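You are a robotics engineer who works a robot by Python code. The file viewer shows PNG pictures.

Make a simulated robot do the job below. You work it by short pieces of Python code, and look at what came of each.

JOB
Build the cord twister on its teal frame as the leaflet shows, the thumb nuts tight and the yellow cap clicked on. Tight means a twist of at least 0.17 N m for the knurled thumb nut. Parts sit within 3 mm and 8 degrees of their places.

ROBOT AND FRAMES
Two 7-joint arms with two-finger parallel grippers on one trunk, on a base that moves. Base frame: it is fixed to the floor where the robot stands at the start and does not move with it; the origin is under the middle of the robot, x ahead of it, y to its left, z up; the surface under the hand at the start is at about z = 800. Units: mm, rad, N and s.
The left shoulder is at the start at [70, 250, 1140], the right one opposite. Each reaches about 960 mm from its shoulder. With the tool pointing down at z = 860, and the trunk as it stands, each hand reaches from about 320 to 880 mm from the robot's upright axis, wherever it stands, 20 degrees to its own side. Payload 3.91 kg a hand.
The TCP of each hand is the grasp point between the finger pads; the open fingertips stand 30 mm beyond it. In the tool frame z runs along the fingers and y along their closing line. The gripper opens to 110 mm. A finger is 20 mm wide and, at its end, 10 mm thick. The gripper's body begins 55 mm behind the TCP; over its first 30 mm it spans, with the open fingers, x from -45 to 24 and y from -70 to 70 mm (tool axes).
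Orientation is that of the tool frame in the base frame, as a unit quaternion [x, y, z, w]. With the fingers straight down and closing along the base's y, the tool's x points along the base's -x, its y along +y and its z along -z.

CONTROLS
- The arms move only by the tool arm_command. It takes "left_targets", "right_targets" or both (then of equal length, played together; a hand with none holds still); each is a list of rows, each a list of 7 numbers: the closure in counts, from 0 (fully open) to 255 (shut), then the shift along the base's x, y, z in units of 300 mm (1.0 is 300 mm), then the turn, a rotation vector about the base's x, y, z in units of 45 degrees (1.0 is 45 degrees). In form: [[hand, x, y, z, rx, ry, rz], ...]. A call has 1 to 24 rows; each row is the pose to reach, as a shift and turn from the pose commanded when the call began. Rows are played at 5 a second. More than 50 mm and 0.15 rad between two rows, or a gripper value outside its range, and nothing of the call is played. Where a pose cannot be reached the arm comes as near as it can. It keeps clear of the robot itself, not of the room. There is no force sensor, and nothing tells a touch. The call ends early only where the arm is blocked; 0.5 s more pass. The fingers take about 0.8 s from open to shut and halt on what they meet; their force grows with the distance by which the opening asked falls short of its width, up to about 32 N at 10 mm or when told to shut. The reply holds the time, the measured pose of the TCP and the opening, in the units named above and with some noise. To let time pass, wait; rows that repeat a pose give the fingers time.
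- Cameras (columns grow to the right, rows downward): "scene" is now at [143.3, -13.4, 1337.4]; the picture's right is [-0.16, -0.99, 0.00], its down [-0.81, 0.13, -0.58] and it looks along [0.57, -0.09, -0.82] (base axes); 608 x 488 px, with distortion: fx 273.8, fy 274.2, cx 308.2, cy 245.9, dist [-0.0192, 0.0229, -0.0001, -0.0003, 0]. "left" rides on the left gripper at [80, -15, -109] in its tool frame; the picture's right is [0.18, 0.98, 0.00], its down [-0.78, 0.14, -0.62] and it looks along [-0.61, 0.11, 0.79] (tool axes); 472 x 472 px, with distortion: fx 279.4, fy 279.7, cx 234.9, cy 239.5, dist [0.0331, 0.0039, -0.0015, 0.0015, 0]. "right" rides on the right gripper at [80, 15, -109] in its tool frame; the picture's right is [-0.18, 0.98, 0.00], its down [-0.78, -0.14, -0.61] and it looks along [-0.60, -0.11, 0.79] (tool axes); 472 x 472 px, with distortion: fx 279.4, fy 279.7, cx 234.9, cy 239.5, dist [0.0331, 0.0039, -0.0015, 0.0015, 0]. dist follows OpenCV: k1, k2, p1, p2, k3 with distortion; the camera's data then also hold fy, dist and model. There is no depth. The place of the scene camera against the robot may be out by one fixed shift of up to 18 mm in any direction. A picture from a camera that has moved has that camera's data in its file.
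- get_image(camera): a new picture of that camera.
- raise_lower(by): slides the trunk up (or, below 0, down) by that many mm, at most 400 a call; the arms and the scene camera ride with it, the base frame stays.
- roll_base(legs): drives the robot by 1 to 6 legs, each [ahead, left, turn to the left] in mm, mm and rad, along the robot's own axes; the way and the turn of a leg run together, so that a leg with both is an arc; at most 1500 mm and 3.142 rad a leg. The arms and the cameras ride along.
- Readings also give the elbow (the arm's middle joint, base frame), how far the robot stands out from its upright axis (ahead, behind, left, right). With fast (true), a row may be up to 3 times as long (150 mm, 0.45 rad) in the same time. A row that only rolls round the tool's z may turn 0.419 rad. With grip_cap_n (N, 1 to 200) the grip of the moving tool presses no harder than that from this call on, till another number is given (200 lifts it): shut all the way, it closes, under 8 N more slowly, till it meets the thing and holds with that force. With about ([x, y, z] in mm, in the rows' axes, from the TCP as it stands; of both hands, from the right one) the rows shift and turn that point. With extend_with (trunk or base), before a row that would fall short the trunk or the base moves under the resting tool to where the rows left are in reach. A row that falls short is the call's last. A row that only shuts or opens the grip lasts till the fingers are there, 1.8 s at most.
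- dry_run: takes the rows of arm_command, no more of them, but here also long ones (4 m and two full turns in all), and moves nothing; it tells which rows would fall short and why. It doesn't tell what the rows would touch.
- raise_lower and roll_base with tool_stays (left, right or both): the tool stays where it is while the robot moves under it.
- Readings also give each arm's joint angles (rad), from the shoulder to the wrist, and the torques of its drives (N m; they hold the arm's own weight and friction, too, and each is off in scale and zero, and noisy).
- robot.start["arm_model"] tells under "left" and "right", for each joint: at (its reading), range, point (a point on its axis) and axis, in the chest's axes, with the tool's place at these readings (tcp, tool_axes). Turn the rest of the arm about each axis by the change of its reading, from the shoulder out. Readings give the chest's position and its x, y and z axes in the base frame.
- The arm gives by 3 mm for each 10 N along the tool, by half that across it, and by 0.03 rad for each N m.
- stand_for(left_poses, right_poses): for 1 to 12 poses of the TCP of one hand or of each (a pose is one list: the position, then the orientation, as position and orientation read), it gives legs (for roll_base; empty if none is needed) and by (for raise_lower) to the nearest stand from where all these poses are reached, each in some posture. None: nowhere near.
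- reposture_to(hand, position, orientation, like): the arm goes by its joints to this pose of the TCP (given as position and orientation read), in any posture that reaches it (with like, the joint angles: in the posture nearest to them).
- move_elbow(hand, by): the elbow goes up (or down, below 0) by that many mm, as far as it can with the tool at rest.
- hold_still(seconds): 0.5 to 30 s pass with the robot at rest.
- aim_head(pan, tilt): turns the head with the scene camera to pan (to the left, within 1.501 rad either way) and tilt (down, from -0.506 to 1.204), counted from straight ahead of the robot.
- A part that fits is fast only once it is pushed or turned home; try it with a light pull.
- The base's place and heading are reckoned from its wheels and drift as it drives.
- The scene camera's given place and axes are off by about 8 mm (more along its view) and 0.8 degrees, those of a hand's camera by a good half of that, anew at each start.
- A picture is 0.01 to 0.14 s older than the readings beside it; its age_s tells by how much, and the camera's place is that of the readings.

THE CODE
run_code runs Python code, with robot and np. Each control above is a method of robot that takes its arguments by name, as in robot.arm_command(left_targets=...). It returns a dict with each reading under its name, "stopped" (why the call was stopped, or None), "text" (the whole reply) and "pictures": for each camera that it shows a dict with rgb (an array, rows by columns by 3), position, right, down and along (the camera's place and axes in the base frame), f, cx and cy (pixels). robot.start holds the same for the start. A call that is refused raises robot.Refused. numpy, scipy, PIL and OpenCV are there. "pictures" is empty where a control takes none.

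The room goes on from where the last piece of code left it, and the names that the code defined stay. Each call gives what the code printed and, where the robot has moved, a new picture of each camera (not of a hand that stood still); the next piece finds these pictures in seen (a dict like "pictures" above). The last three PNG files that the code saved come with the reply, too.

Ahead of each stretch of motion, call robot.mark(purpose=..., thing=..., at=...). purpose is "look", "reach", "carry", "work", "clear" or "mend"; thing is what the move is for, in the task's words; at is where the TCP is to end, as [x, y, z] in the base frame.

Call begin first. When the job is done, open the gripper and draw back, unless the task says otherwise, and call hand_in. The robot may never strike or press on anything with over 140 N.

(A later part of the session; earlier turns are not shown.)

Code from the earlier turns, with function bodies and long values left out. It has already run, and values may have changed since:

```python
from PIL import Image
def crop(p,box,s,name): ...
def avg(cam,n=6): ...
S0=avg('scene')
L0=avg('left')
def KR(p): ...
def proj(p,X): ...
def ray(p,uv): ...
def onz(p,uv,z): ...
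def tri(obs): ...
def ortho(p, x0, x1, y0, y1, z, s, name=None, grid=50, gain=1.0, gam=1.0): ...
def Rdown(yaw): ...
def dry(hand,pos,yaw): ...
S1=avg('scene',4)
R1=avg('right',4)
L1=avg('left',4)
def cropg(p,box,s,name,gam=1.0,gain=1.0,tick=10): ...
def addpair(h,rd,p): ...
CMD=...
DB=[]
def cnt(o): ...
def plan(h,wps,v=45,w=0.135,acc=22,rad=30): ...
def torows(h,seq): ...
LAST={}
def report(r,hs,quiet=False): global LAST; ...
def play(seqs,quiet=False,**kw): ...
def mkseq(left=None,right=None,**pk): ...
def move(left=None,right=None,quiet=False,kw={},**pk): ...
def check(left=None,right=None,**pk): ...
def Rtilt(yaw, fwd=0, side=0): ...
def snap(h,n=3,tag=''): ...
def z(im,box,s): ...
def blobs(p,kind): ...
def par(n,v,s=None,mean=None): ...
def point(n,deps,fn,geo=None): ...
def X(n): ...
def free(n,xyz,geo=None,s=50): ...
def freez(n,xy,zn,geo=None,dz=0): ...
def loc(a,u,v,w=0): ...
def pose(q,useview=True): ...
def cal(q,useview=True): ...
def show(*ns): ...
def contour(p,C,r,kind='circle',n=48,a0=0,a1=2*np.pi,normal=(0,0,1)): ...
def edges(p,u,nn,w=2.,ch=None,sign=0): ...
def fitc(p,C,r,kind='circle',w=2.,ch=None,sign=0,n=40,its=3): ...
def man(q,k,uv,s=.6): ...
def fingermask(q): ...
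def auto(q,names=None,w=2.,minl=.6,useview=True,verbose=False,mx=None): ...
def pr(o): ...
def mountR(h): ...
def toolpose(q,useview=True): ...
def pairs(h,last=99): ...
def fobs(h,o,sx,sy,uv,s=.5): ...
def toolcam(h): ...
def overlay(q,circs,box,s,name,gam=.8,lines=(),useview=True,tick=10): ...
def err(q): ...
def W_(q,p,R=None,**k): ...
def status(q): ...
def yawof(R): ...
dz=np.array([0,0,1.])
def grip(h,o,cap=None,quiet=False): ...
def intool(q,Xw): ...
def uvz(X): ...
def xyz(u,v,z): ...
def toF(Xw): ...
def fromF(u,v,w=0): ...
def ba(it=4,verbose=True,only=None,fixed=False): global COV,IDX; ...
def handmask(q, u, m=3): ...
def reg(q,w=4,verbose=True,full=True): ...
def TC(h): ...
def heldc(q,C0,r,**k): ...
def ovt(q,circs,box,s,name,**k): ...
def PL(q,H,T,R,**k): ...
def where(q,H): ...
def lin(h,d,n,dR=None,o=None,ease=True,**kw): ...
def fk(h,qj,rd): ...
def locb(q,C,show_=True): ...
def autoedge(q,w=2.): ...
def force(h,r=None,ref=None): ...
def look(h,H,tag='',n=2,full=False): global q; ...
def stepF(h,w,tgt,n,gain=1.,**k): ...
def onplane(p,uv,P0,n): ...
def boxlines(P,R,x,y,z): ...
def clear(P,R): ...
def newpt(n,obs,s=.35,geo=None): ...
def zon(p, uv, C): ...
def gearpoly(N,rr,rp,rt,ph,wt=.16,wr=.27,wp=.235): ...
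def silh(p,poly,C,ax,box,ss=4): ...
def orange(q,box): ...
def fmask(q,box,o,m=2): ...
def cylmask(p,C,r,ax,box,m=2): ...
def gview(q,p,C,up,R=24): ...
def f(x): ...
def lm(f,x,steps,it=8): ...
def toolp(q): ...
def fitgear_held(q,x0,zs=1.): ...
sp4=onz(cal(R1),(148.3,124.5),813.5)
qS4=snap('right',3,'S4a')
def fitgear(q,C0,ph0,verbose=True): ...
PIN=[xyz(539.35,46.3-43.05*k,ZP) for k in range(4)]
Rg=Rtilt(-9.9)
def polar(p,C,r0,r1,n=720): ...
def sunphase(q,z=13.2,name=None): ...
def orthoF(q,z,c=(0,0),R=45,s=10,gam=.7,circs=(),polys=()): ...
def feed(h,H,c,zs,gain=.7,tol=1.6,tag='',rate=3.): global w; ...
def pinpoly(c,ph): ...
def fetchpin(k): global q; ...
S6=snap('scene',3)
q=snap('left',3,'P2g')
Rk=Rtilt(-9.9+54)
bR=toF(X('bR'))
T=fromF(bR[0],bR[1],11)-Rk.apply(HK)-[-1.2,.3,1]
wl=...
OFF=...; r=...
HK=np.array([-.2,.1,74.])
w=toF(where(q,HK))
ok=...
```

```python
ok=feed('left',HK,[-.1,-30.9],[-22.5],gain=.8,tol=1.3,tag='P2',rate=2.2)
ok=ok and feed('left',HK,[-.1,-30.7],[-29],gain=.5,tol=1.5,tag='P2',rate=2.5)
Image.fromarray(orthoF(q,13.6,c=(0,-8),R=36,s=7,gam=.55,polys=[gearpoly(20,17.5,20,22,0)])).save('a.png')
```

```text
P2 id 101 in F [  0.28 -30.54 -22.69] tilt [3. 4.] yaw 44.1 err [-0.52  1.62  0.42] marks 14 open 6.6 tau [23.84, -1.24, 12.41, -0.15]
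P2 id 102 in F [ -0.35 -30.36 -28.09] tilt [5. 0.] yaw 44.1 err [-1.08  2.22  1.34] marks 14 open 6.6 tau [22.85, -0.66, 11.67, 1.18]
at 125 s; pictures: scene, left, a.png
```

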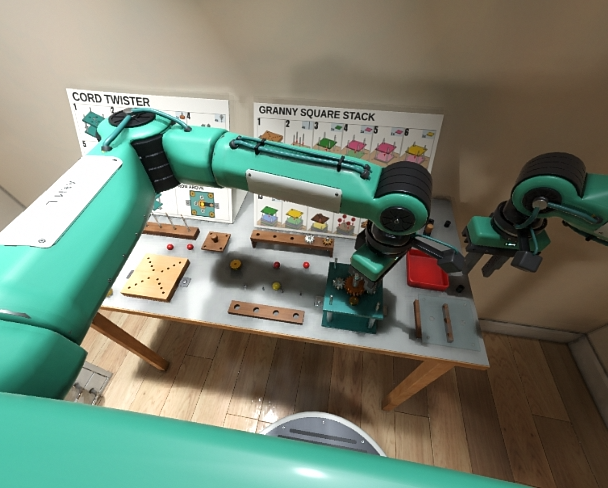

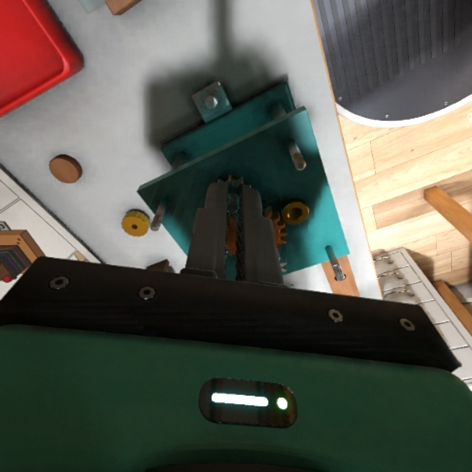

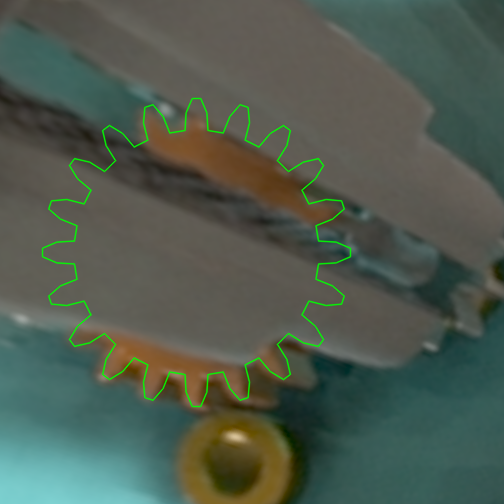

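```python
robot.mark(purpose='clear',thing='pinion',at=[358,-289,975])
r=grip('left',18,quiet=True)
def fetchpin(k,up=58):
    global q
    robot.mark(purpose='reach',thing='pinion',at=(PIN[k]+[0,0,33]).round().tolist())
    eP=np.array([-1.4,1.5,.5])
    r=move(left=[dict(p=CMD['left'][0]+[0,0,up],r=15),dict(p=PIN[k]+[0,0,120],r=45,R=Rg),dict(p=PIN[k]+[0,0,48]-eP,r=0),dict(p=PIN[k]+[0,0,33]-eP,v=7)],quiet=True)
    q=snap('left',3,'P%db'%k);reg(q,3,full=False);status(q);print(intool(q,PIN[k]),LAST['left_joint torques'])
    circ=[(PIN[k],12),(PIN[k]-7*dz,12),(PIN[k]+9.5*dz,3)]
    overlay(q,circ,(200,160,265,230),10,'b.png',gam=.6,tick=5)
fetchpin(3)
```

```text
['rb3', 'rb4'] edges 0 v [ 0.35  0.42 -1.1   0.09  0.81 -0.31]
id 103 TCP [ 517.26 -172.    877.61] z-axis [   -2.2     0.3 -1000. ] yaw -9.88 | err [-1.52  2.94 -0.59] [0.3 2.2 0.3] rd-err [-0.16 -0.5  -0.01]
[-0.43 -1.39 31.91] [25.52, 0.9, 12.12, 1.53, -0.16, -0.13, -0.09]
at 129 s; pictures: scene, left, b.png
```

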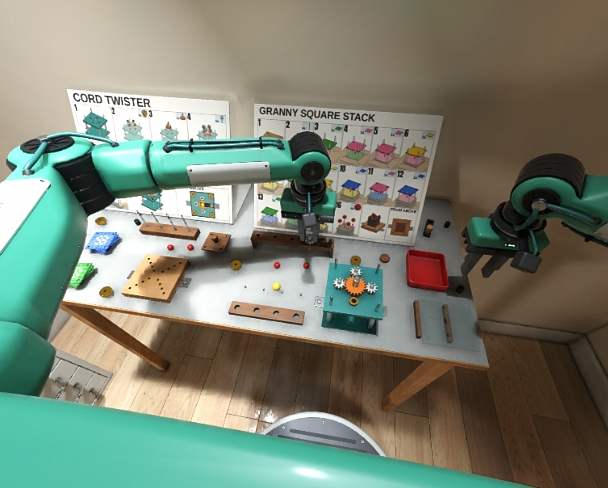

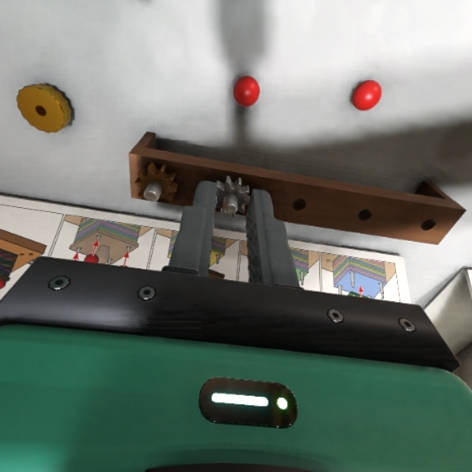

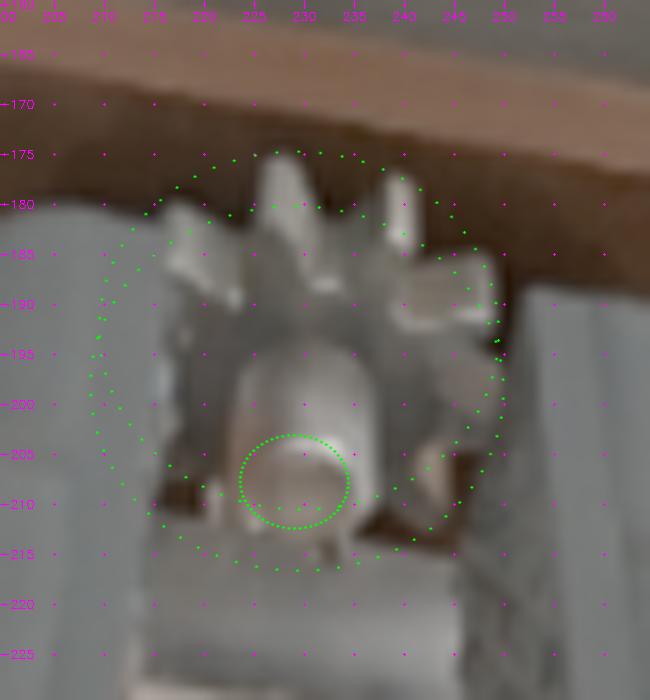

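```python
r=lin('left',[0.2,-.6,0.3],1,o=14,quiet=True);r=grip('left',0)
q=snap('left',2,'P3g');reg(q,3,full=False);print(intool(q,PIN[3]))
Rk=Rg;bN=toF(X('bN'))
HK=np.array([-.3,.1,74.])
T=fromF(bN[0],bN[1],11)-Rk.apply(HK)-[-1.3,.5,.7];print(T)
robot.mark(purpose='carry',thing='pinion',at=[334,-254,922])
wl=[dict(p=CMD['left'][0]+[0,0,45],v=15,r=0),dict(p=CMD['left'][0]+[-15,-5,150],r=45),dict(p=T+[0,0,68],R=Rk,r=15),dict(p=T+[0,0,10],r=0),dict(p=T,v=6)]
if 5.5<LAST['left_opening']<8:
    r=move(left=wl)
    OFF|={'bN'}
    w=look('left',HK,'P3d',3)
    a=overlay(q,[(X('bN'),4.4),(where(q,HK),3.5),(where(q,HK-34.5*dz),12),(where(q,HK-41.5*dz),12)],(200,145,272,217),9,None,gam=.6,tick=5)
    b=orthoF(q,13.6,c=(-8,0),R=36,s=9,gam=.55,polys=[gearpoly(20,17.5,20,22,0),pinpoly((0,30),0),pinpoly((0,-30),0)])
    Image.fromarray(np.hstack([a,b])).save('a.png')
```

```text
left t=129.8 cmd [ 518.98 -175.54  878.5 ] err [-0.28  2.34 -1.  ] rot(mrad) [0. 2. 3.] open 6.4 
  q [1.443, 0.518, -1.595, 1.761, 1.445, -1.508, 1.234] tau [26.73, 0.73, 12.45, 1.3, -0.05, -0.23, 0.0] chest [-47.2, -172.4, 1142.2]
['rb3', 'rb4'] edges 0 v [-0.68  0.78 -0.31 -0.35  0.12 -0.75]
[ 0.56 -0.1  31.99]
[ 335.17 -254.39  960.28]
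left t=133.0 cmd [ 335.17 -254.39  960.28] err [-2.07  3.39  1.22] rot(mrad) [0. 2. 3.] open 6.4 
  q [1.587, 0.29, -1.546, 2.105, 1.597, -1.588, 1.801] tau [22.91, 0.36, 11.76, -0.03, -0.09, -0.09, -0.09] chest [-48.3, -173.0, 1140.1]
P3d id 105 in F [-31.65   2.26  10.34] tilt [-3.  3.] yaw -9.8 err [-2.33  2.82  0.04] marks 16 open 6.4 tau [22.91, 0.36, 11.76, -0.03]
at 133 s; pictures: scene, left, a.png
```

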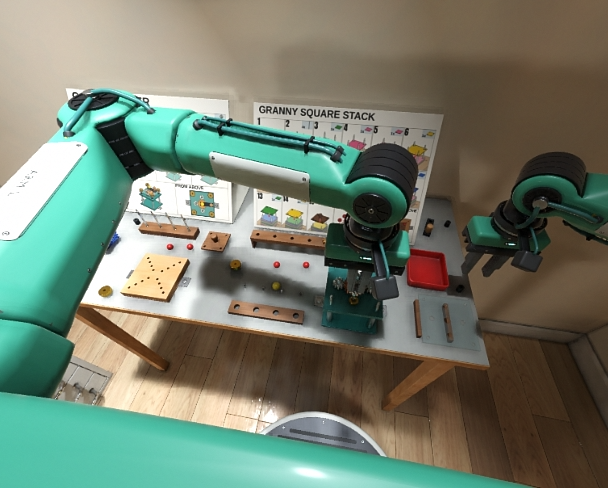

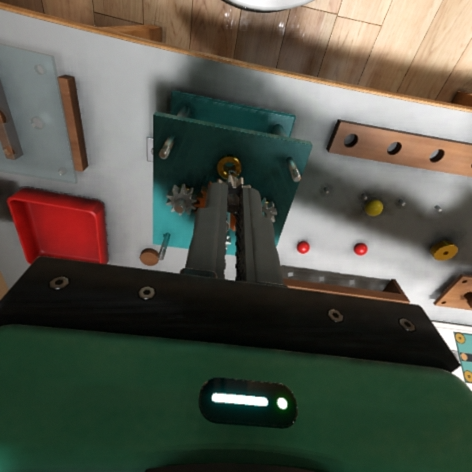

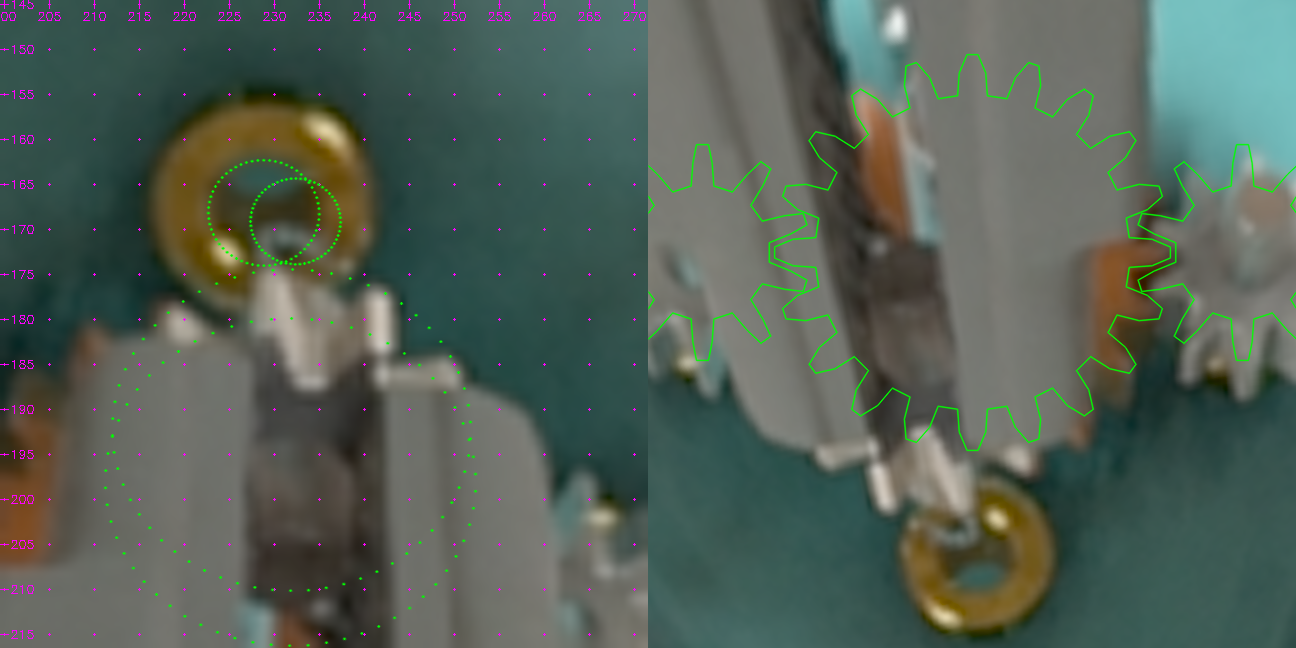

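```python
ok=feed('left',HK,[-30.2,0],[8.5],gain=.5,tol=2.5,tag='P3',rate=3.5)
if np.hypot(w[0]+30.2,w[1])>1.: ok=feed('left',HK,[-30.2,0],[7.5],gain=.8,tol=2.5,tag='P3',rate=3.5)
ok=np.hypot(w[0]+30.2,w[1])<1.2 and feed('left',HK,[-30.6,0],[-4,-17.5],gain=.75,tol=1.7,tag='P3',rate=4)
if ok and abs(w[1])<1 and w[0]<-29.7: ok=feed('left',HK,[-30.9,0],[-22.5],gain=.7,tol=1.3,tag='P3',rate=2.2) and feed('left',HK,[-30.7,0],[-29],gain=.5,tol=1.5,tag='P3',rate=2.5)
cropg(q,(150,150,300,250),6,'a.png',gam=.55,tick=10)
```

```text
P3 id 106 in F [-31.13   0.76   9.14] tilt [-3.  2.] yaw -9.8 err [-2.64  2.58  0.68] marks 16 open 6.4 tau [22.59, -0.05, 11.34, -0.54]
P3 id 107 in F [-28.64  -0.62   7.02] tilt [-4.  3.] yaw -9.8 err [-0.97  1.45  0.2 ] marks 17 open 6.4 tau [22.84, -0.28, 11.44, -0.05]
at 135 s; pictures: scene, left, a.png
```

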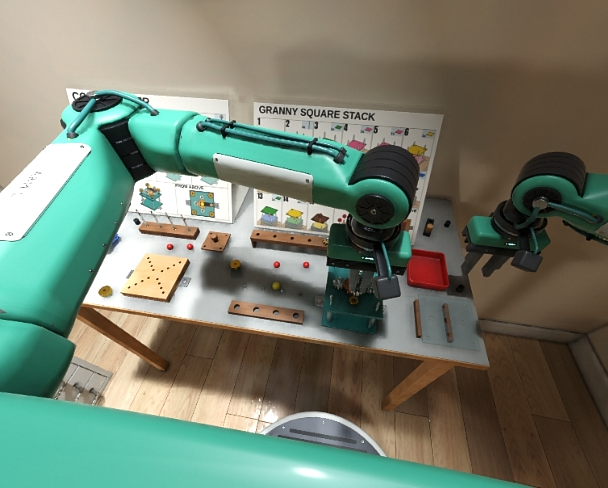

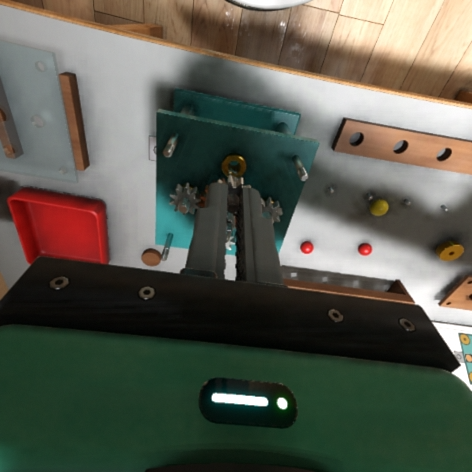

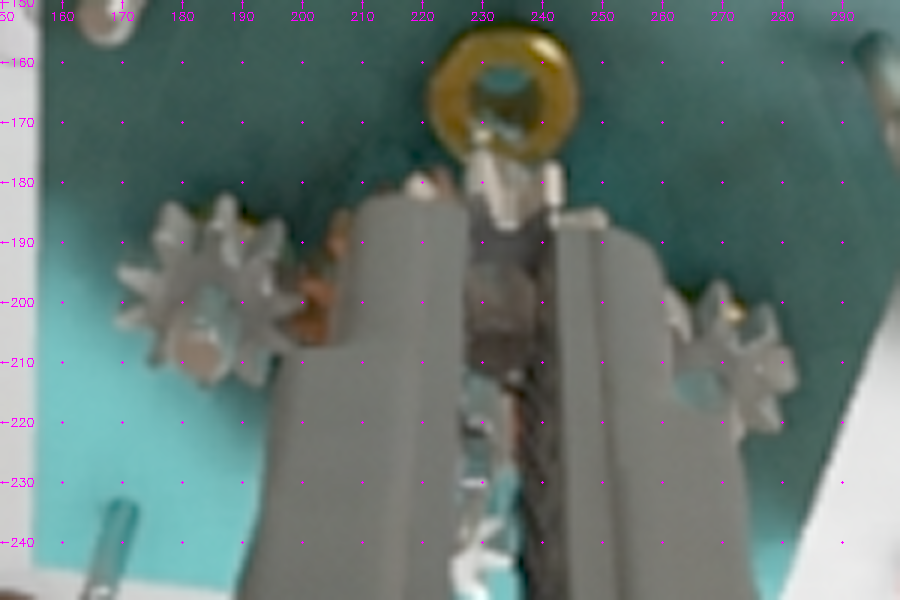

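```python
ok=feed('left',HK,[-30.5,0],[1.5,-8,-17.5],gain=.75,tol=1.7,tag='P3',rate=3.5)
if ok and abs(w[1])<1 and w[0]<-29.7: ok=feed('left',HK,[-30.9,0],[-22.5],gain=.7,tol=1.3,tag='P3',rate=2.2) and feed('left',HK,[-30.7,0],[-29],gain=.5,tol=1.5,tag='P3',rate=2.5)
cropg(q,(150,150,300,250),6,'a.png',gam=.55,tick=10)
```

```text
P3 id 108 in F [-30.01  -0.95   0.56] tilt [-3.  4.] yaw -9.8 err [-1.17  0.58 -0.74] marks 17 open 6.4 tau [23.02, -0.07, 11.57, 0.06]
P3 id 109 in F [-30.98   0.92  -7.  ] tilt [-3.  3.] yaw -9.8 err [-1.52  1.87  0.25] marks 15 open 6.4 tau [23.1, 0.38, 11.66, 0.28]
P3 id 110 in F [-30.52  -0.02 -16.99] tilt [-2.  3.] yaw -9.8 err [-1.54  1.61  0.77] marks 16 open 6.4 tau [22.52, 0.31, 11.22, -0.02]
P3 id 111 in F [-29.41   0.   -22.23] tilt [-4.  2.] yaw -9.8 err [-0.04  1.5   1.04] marks 14 open 6.4 tau [22.92, 0.24, 11.53, 0.1]
P3 id 112 in F [-30.02  -0.29 -28.48] tilt [-4.  2.] yaw -9.8 err [-0.12  1.17  1.56] marks 13 open 6.4 tau [21.35, -0.47, 9.81, 0.71]
at 139 s; pictures: scene, left, a.png
```

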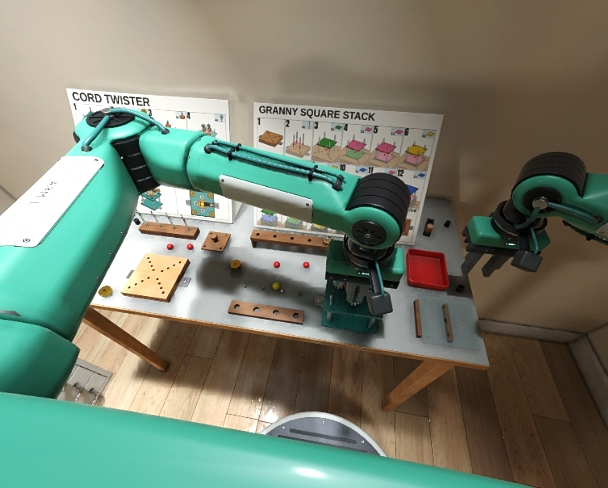

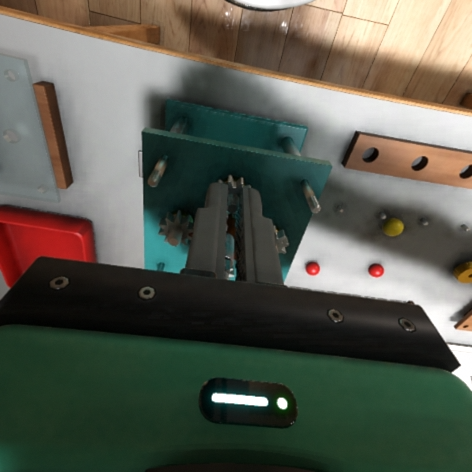

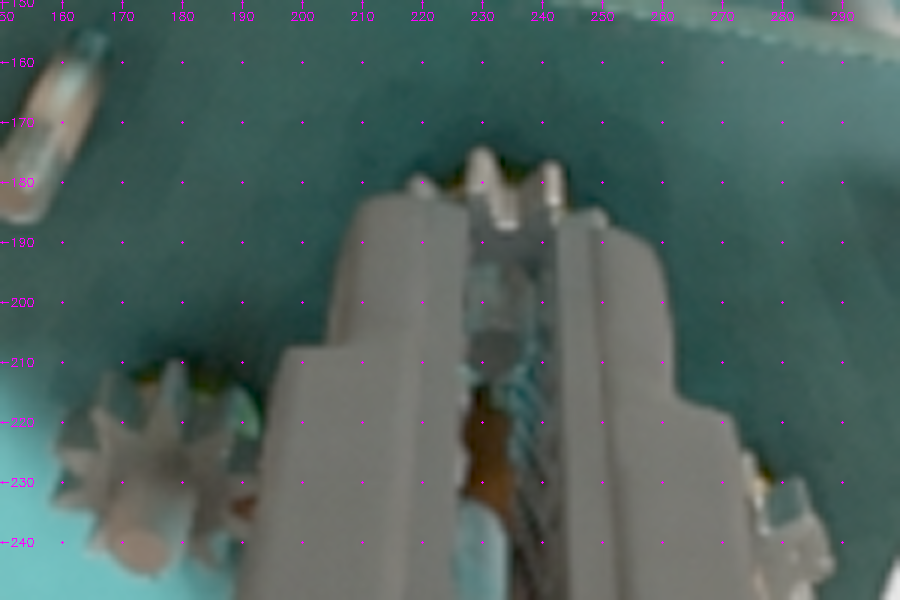

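```python
robot.mark(purpose='clear',thing='pinion',at=[334,-254,980])
r=grip('left',18,quiet=True)
p9=cal(DB[9]);pL0=cal(L0);pL1=cal(L1);pS0=cal(S0)
cropg(L0,(190,150,330,215),9,'a.png',gam=.8,tick=10)
cropg(DB[9],(180,225,420,290),6,'b.png',gam=.8,tick=10)
sp1=onz(p9,(246.3,260.7),813.6);sp2=onz(p9,(397,271),813.6);print(sp1,uvz(sp1),sp2,uvz(sp2),onz(pS0,(87.5,240),813.6))
T=tri([(pL0,(227.3,192.5)),(pL1,(403.5,208.5)),(pS0,(160.7,224))]);print('pin top',T,uvz(T[0]))
print('leaf',uvz(tri([(pS0,(263,226)),(cal(S1),(154,236)),(pL1,(254,194)),(pL0,(91,159))])[0]),uvz(onz(pS0,(101.5,226.5),799)))
p=cal(qS4);u,x,inl=fitc(p,sp4,2.7,w=3);print(u,x,inl,onz(p,u,813.6))
overlay(qS4,[(sp4,2.7),(sp4,6.3),(sp4-15*dz,6.3)],(195,125,290,200),9,'c.png',gam=.5,tick=10)
```

```text
[621.01 301.21 813.6 ] [560.68 402.51 813.6 ] [633.8  462.07 813.6 ] [545.9 563.2 813.6] [633.73 461.39 813.6 ]
pin top (array([595.11, 259.14, 874.28]), [[-0.5, 0.4], [-0.4, -0.2], [-0.5, 0.2]]) [542.32 356.66 874.28]
leaf [597.25 142.29 801.94] [600.89 561.92 799.  ]
[229.6  162.21] [-1.32 -0.06  0.13] 1.0 [ 396.65 -507.21  813.6 ]
at 140 s; pictures: scene, left, a.png, b.png, c.png
```

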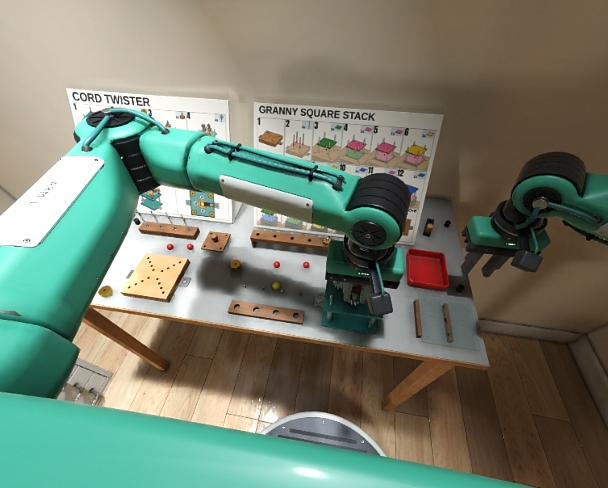

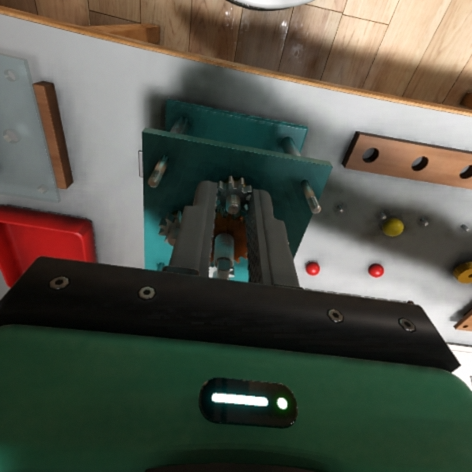

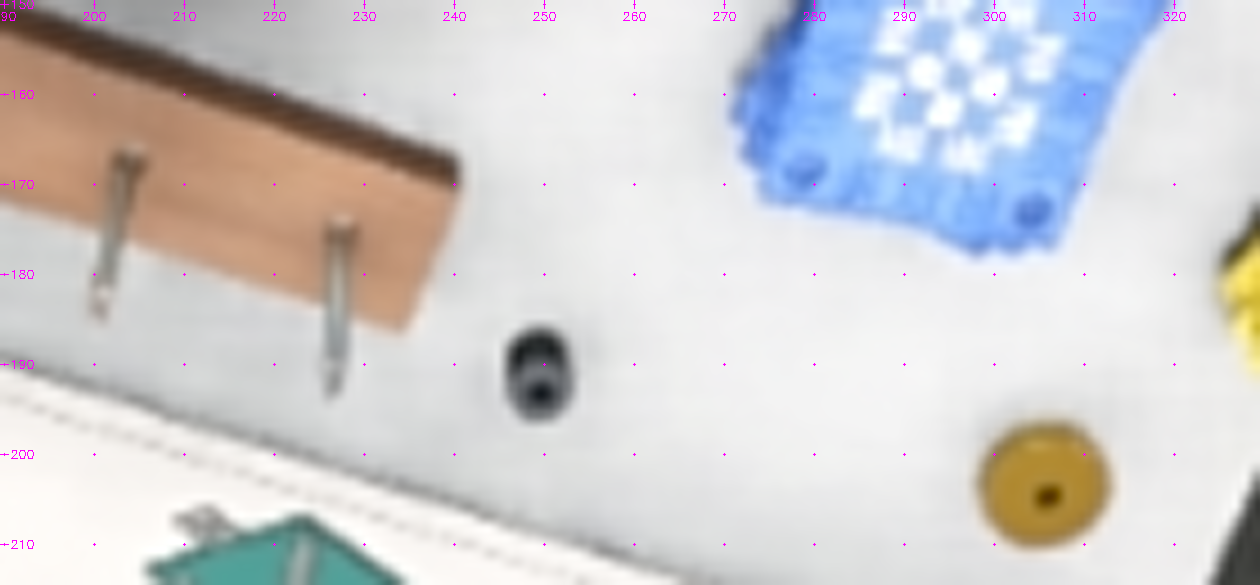

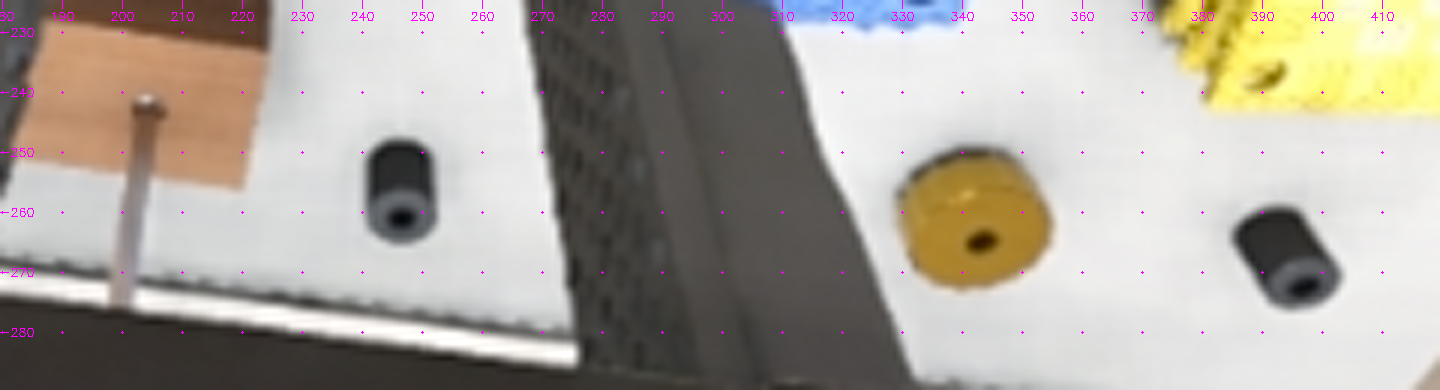

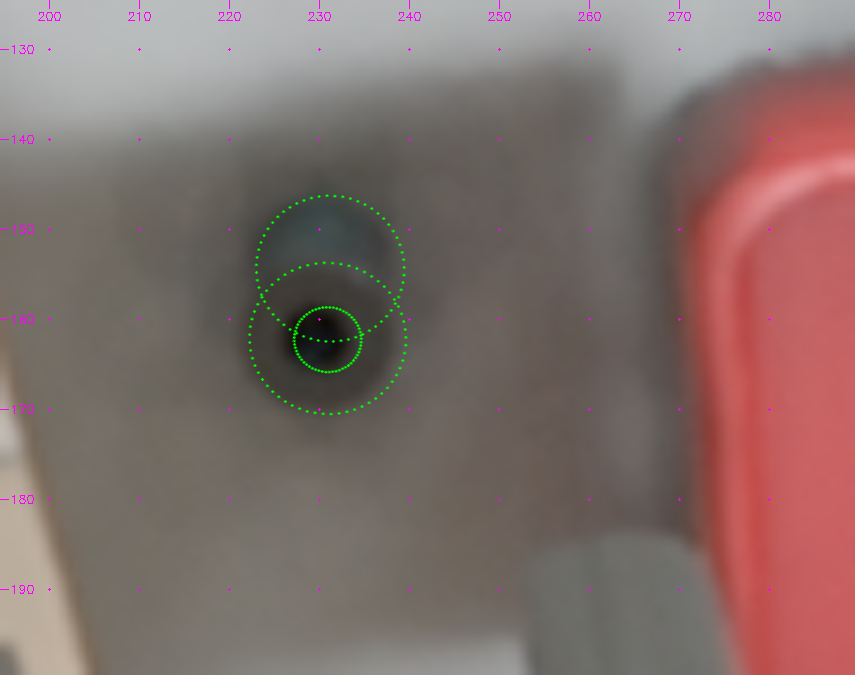

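```python
sp4=onz(p,u,813.6);print(uvz(sp4))
pR1=cal(R1);p60=cal(DB[60]);p105=cal(DB[105])
cropg(qS4,(160,0,420,150),5,'a.png',gam=.6,tick=10)
cropg(DB[105],(0,30,130,220),6,'b.png',gam=.8,tick=10)
cropg(DB[60],(0,80,130,270),6,'c.png',gam=.7,tick=10)
print('tray',[uvz(onz(p,(271,165),z_)) for z_ in (820,830)],'plate far edge',[uvz(onz(p,(207,114),z_)) for z_ in (815,825)])
```

```text
[ 477.2 -432.3  813.6]
tray [array([ 481.85, -403.36,  820.  ]), array([ 477.46, -403.91,  830.  ])] plate far edge [array([ 442.46, -440.47,  815.  ]), array([ 440.23, -439.09,  825.  ])]
at 140 s; pictures: a.png, b.png, c.png
```

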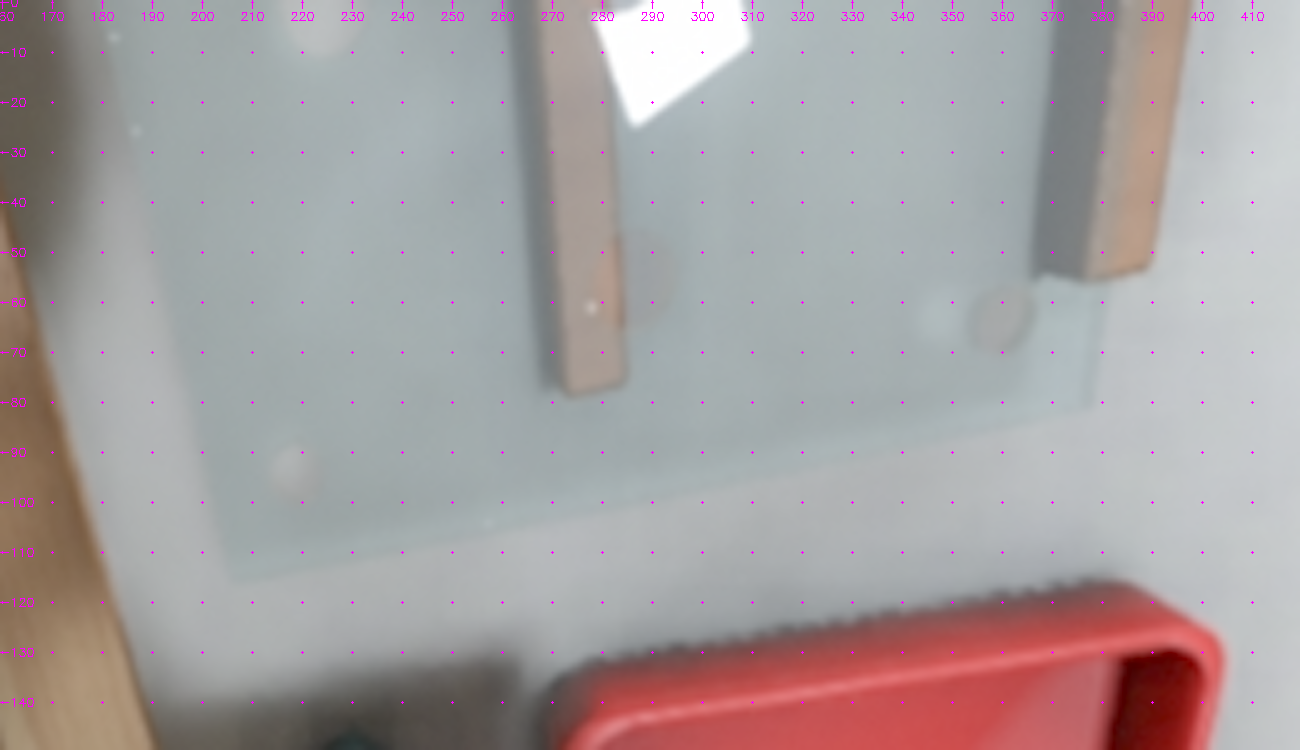

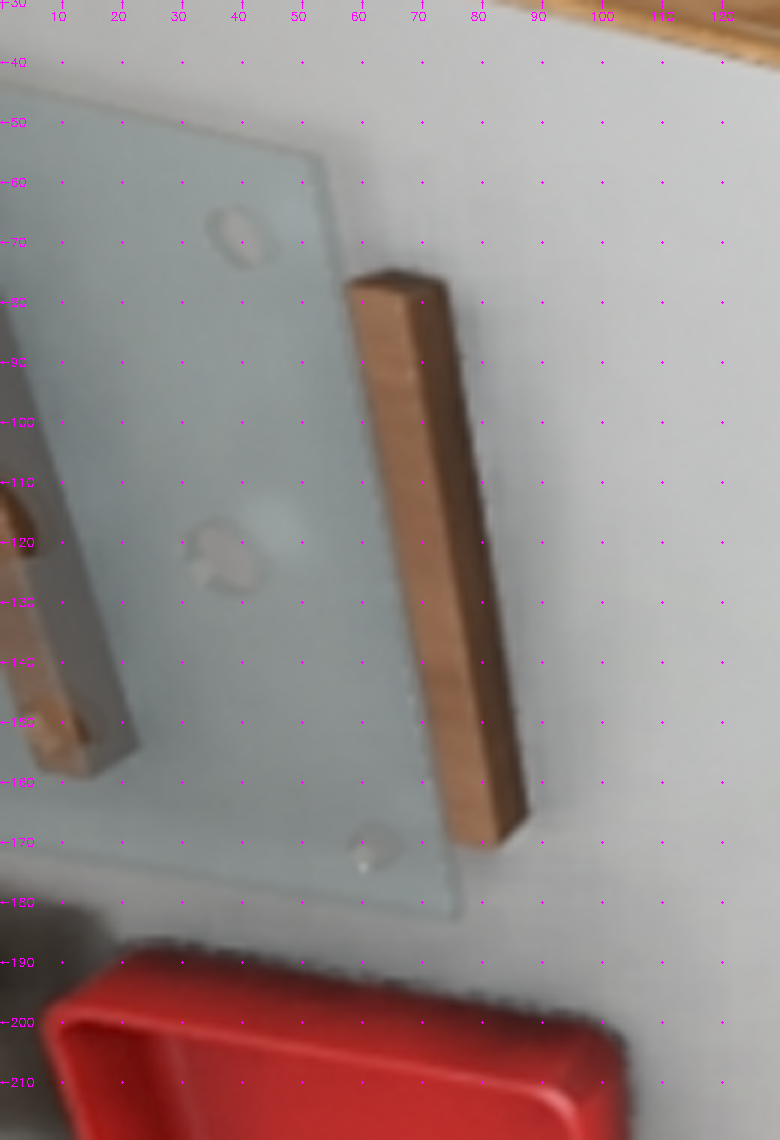

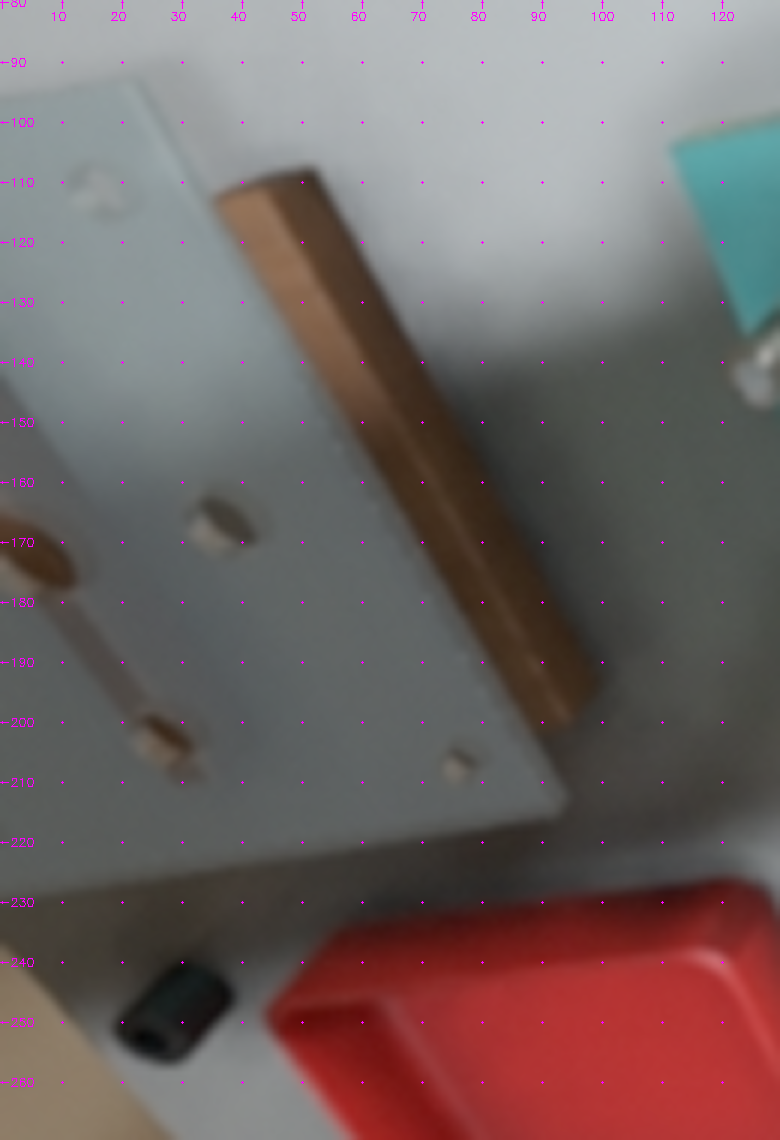

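```python
Rm=Rtilt(-99.9)
eFr=np.array([-1.5,-.7,1.]);eL=np.array([-1.3,.8,.8])
robot.mark(purpose='reach',thing='spacer',at=[397,-507,834])
wl=[dict(p=CMD['left'][0]+[0,0,68],r=18),dict(p=[sp1[0]-25,sp1[1],990],R=Rm,o=24,r=50),dict(p=sp1+[0,0,70]-eL,r=10),dict(p=sp1+[0,0,52]-eL,v=8)]
wr=[dict(p=sp4+[0,0,72]-eFr,R=Rm,o=24,r=10),dict(p=sp4+[0,0,48]-eFr,v=6)]
r=check(left=wl,right=wr)
if 'every row' in r['text']:
    r=move(left=wl,right=wr)
    def locs(q,C,name=None):
        p=cal(q);u,x,inl=fitc(p,C,2.7,w=5,ch=[1,1,1],sign=1);C=onz(p,u,C[2]);u,x,inl=fitc(p,C,2.7,w=1.5,ch=[1,1,1],sign=1);C=onz(p,u,C[2]);print('spacer',C,x,inl,'in tool',intool(q,C))
        im=overlay(q,[(C,2.7),(C,6.3),(C-15*dz,6.3)],(int(u[0])-35,int(u[1])-40,int(u[0])+35,int(u[1])+25),9,name,gam=.5,tick=5)
        return C,im
    qs1=snap('left',3,'S1a');reg(qs1,3,full=False);status(qs1);sp1,a=locs(qs1,sp1)
    q=snap('right',3,'S4b');status(q);sp4,b=locs(q,sp4)
    Image.fromarray(np.hstack([a,b])).save('a.png')
    S7=snap('scene',3);cropg(S7,(325,250,395,315),10,'c.png',gam=.8,tick=5)
```

```text
22 rows: every row is in reach
left t=145.0 cmd [622.31 300.41 864.8 ] err [-1.11  0.79  1.1 ] rot(mrad) [ 2.  4. -1.] open 22.8 
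  q [1.405, 1.22, -1.55, 1.405, 1.536, -1.428, -1.4] tau [19.73, 2.53, 12.3, 0.3, -0.19, -0.27, -0.01] chest [-48.4, -170.9, 1137.3]
right t=145.0 cmd [ 398.15 -506.51  860.6 ] err [-2.05  0.01 -0.8 ] rot(mrad) [0. 3. 1.] open 24.5 
  q [1.206, 0.991, -1.368, 2.059, -1.794, 1.571, -0.506] tau [16.61, 4.62, 9.95, 1.38, -0.3, -0.1, -0.17] chest [-48.4, -170.9, 1137.3]
no marks
id 113 TCP [621.04 301.77 864.4 ] z-axis [   -5.4     2.  -1000. ] yaw -99.81 | err [-1.27  1.37 -0.4 ] [2.  5.4 1.6] rd-err [ 0.16 -0.57  1.5 ]
spacer [622.54 301.66 813.6 ] [ 0.88 -2.57  0.12] 1.0 in tool [ 0.09  1.78 50.79]
id 114 TCP [ 396.67 -506.81  861.53] z-axis [   -3.2    -0.4 -1000. ] yaw -99.78 | err [-1.48 -0.3   0.93] [-0.4  3.2  2.1] rd-err [-0.57  0.31 -1.73]
spacer [ 396.77 -508.32  813.6 ] [-0.   -0.    0.05] 1.0 in tool [-1.43  0.5  47.93]
at 145 s; pictures: scene, right, left, a.png, c.png
```

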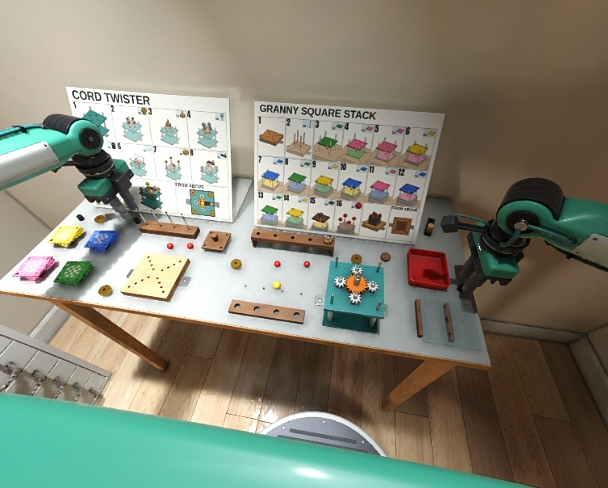

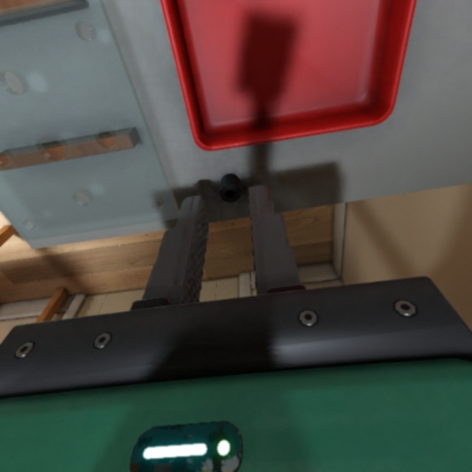

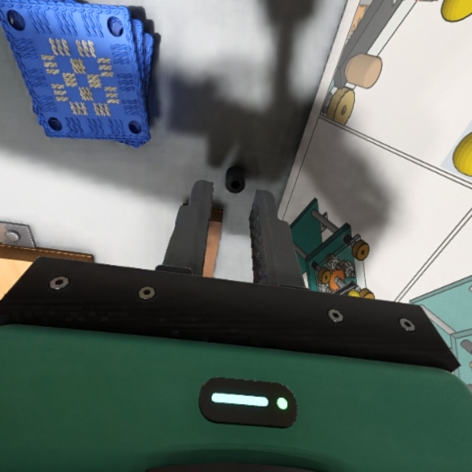

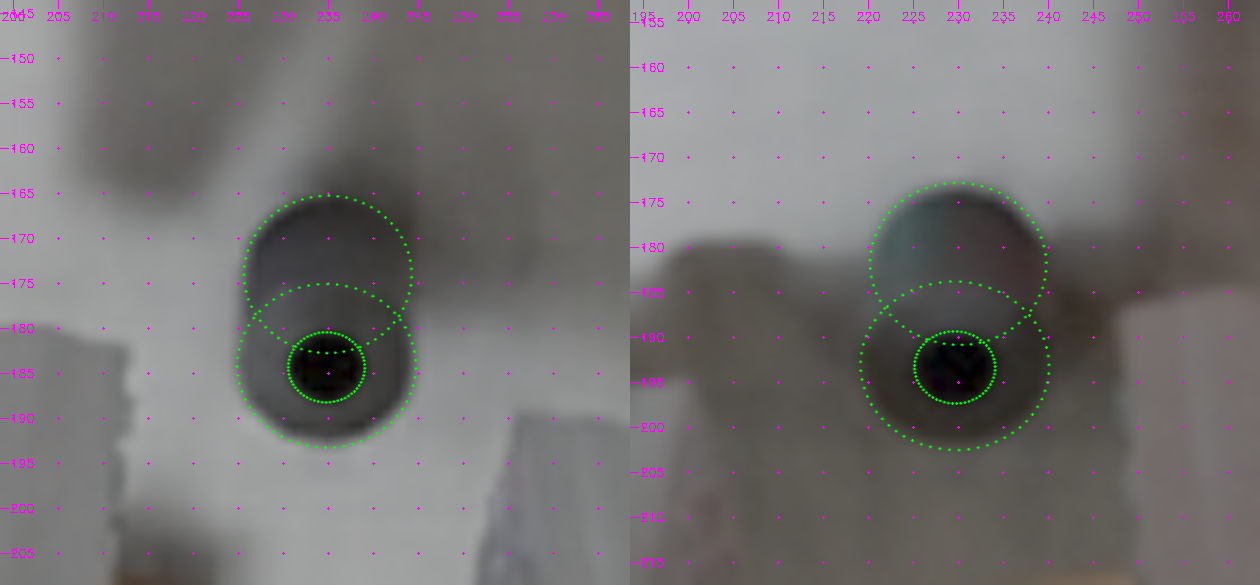

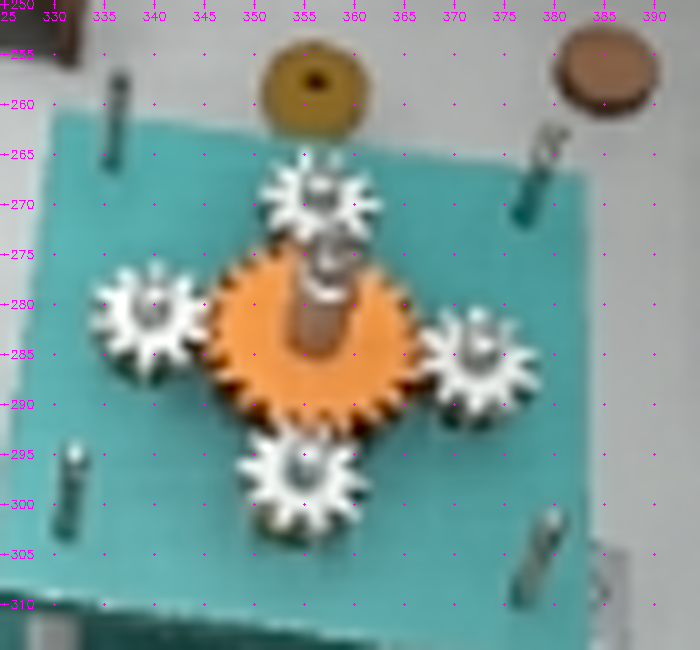

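```python
r=move(left=[W_(qs1,[sp1[0],sp1[1],834.3],o=22,v=10)],right=[W_(q,[sp4[0],sp4[1]+.4,834.3],o=22,v=10)])
qa=snap('left',2,'S1b');qb=snap('right',2,'S4c');status(qa);status(qb)
Ca,a=locs(qa,sp1);Cb,b=locs(qb,sp4)
ta,tb=intool(qa,Ca),intool(qb,Cb)
if max(abs(ta[0]),abs(tb[0]))<2.5 and max(abs(ta[1]),abs(tb[1]))<2:
    r=play({h:[(CMD[h][0],CMD[h][1],0)] for h in ('left','right')})
    qa2=snap('left',3,'S1g');qb2=snap('right',3,'S4g');status(qa2);status(qb2)
    Ca,a=locs(qa2,Ca);Cb,b=locs(qb2,Cb)
Image.fromarray(np.hstack([a,b])).save('a.png')
```

```text
left t=146.4 cmd [623.81 300.29 834.7 ] err [-1.21 -1.09  0.3 ] rot(mrad) [ 2.  4. -1.] open 22.8 
  q [1.353, 1.203, -1.557, 1.382, 1.527, -1.37, -1.401] tau [19.57, 3.37, 12.09, 0.2, -0.13, -0.2, -0.06] chest [-48.4, -170.9, 1137.3]
right t=146.4 cmd [ 398.25 -507.62  833.37] err [-1.25 -1.08  1.03] rot(mrad) [-1.  4.  1.] open 22.7 
  q [1.164, 0.984, -1.389, 2.039, -1.841, 1.529, -0.515] tau [16.61, 6.64, 10.58, 0.28, -0.25, -0.1, -0.39] chest [-48.4, -170.9, 1137.3]
id 116 TCP [621.92 300.03 834.63] z-axis [   -5.2     1.6 -1000. ] yaw -99.91 | err [-1.89 -0.26 -0.07] [ 1.6  5.2 -0.2] rd-err [ 0.68 -0.83  0.37]
id 117 TCP [ 396.05 -506.16  833.9 ] z-axis [   -5.9     2.3 -1000. ] yaw -99.87 | err [-2.2   1.46  0.54] [2.3 5.9 0.5] rd-err [ 0.95 -2.54  0.5 ]
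spacer [622.27 301.15 813.6 ] [0.   0.   0.16] 1.0 in tool [ 1.15  0.27 21.03]
spacer [ 396.07 -506.77  813.6 ] [-0.49 -2.77  0.17] 0.925 in tool [-0.62  0.25 20.3 ]
left t=147.0 cmd [623.81 300.29 834.7 ] err [-2.61 -1.39  0.9 ] rot(mrad) [ 2.  4. -1.] open 11.5 
  q [1.353, 1.203, -1.557, 1.381, 1.529, -1.372, -1.403] tau [19.76, 3.79, 12.18, 0.05, -0.1, -0.17, -0.05] chest [-48.4, -170.9, 1137.3]
right t=147.0 cmd [ 398.25 -507.62  833.37] err [-1.15 -0.98  1.53] rot(mrad) [-1.  4.  1.] open 11.7 
  q [1.164, 0.983, -1.389, 2.039, -1.84, 1.531, -0.513] tau [16.66, 5.56, 9.99, 1.03, -0.07, -0.03, -0.3] chest [-48.4, -170.9, 1137.3]
id 118 TCP [622.77 300.72 835.74] z-axis [   -3.8     1.5 -1000. ] yaw -99.84 | err [-1.04  0.43  1.04] [1.5 3.8 1. ] rd-err [-1.57 -1.82 -0.14]
id 119 TCP [ 396.12 -506.01  834.37] z-axis [   -6.9     1.9 -1000. ] yaw -99.88 | err [-2.13  1.62  1.  ] [1.9 6.9 0.3] rd-err [ 0.98 -2.59  0.53]
spacer [622.83 301.3  813.6 ] [ 1.45 -2.19  0.26] 0.95 in tool [ 0.56  0.04 22.14]
spacer [ 395.86 -506.47  813.6 ] [ 0.64 -1.36  0.26] 0.3 in tool [-0.52 -0.03 20.77]
at 147 s; pictures: scene, right, left, a.png
```

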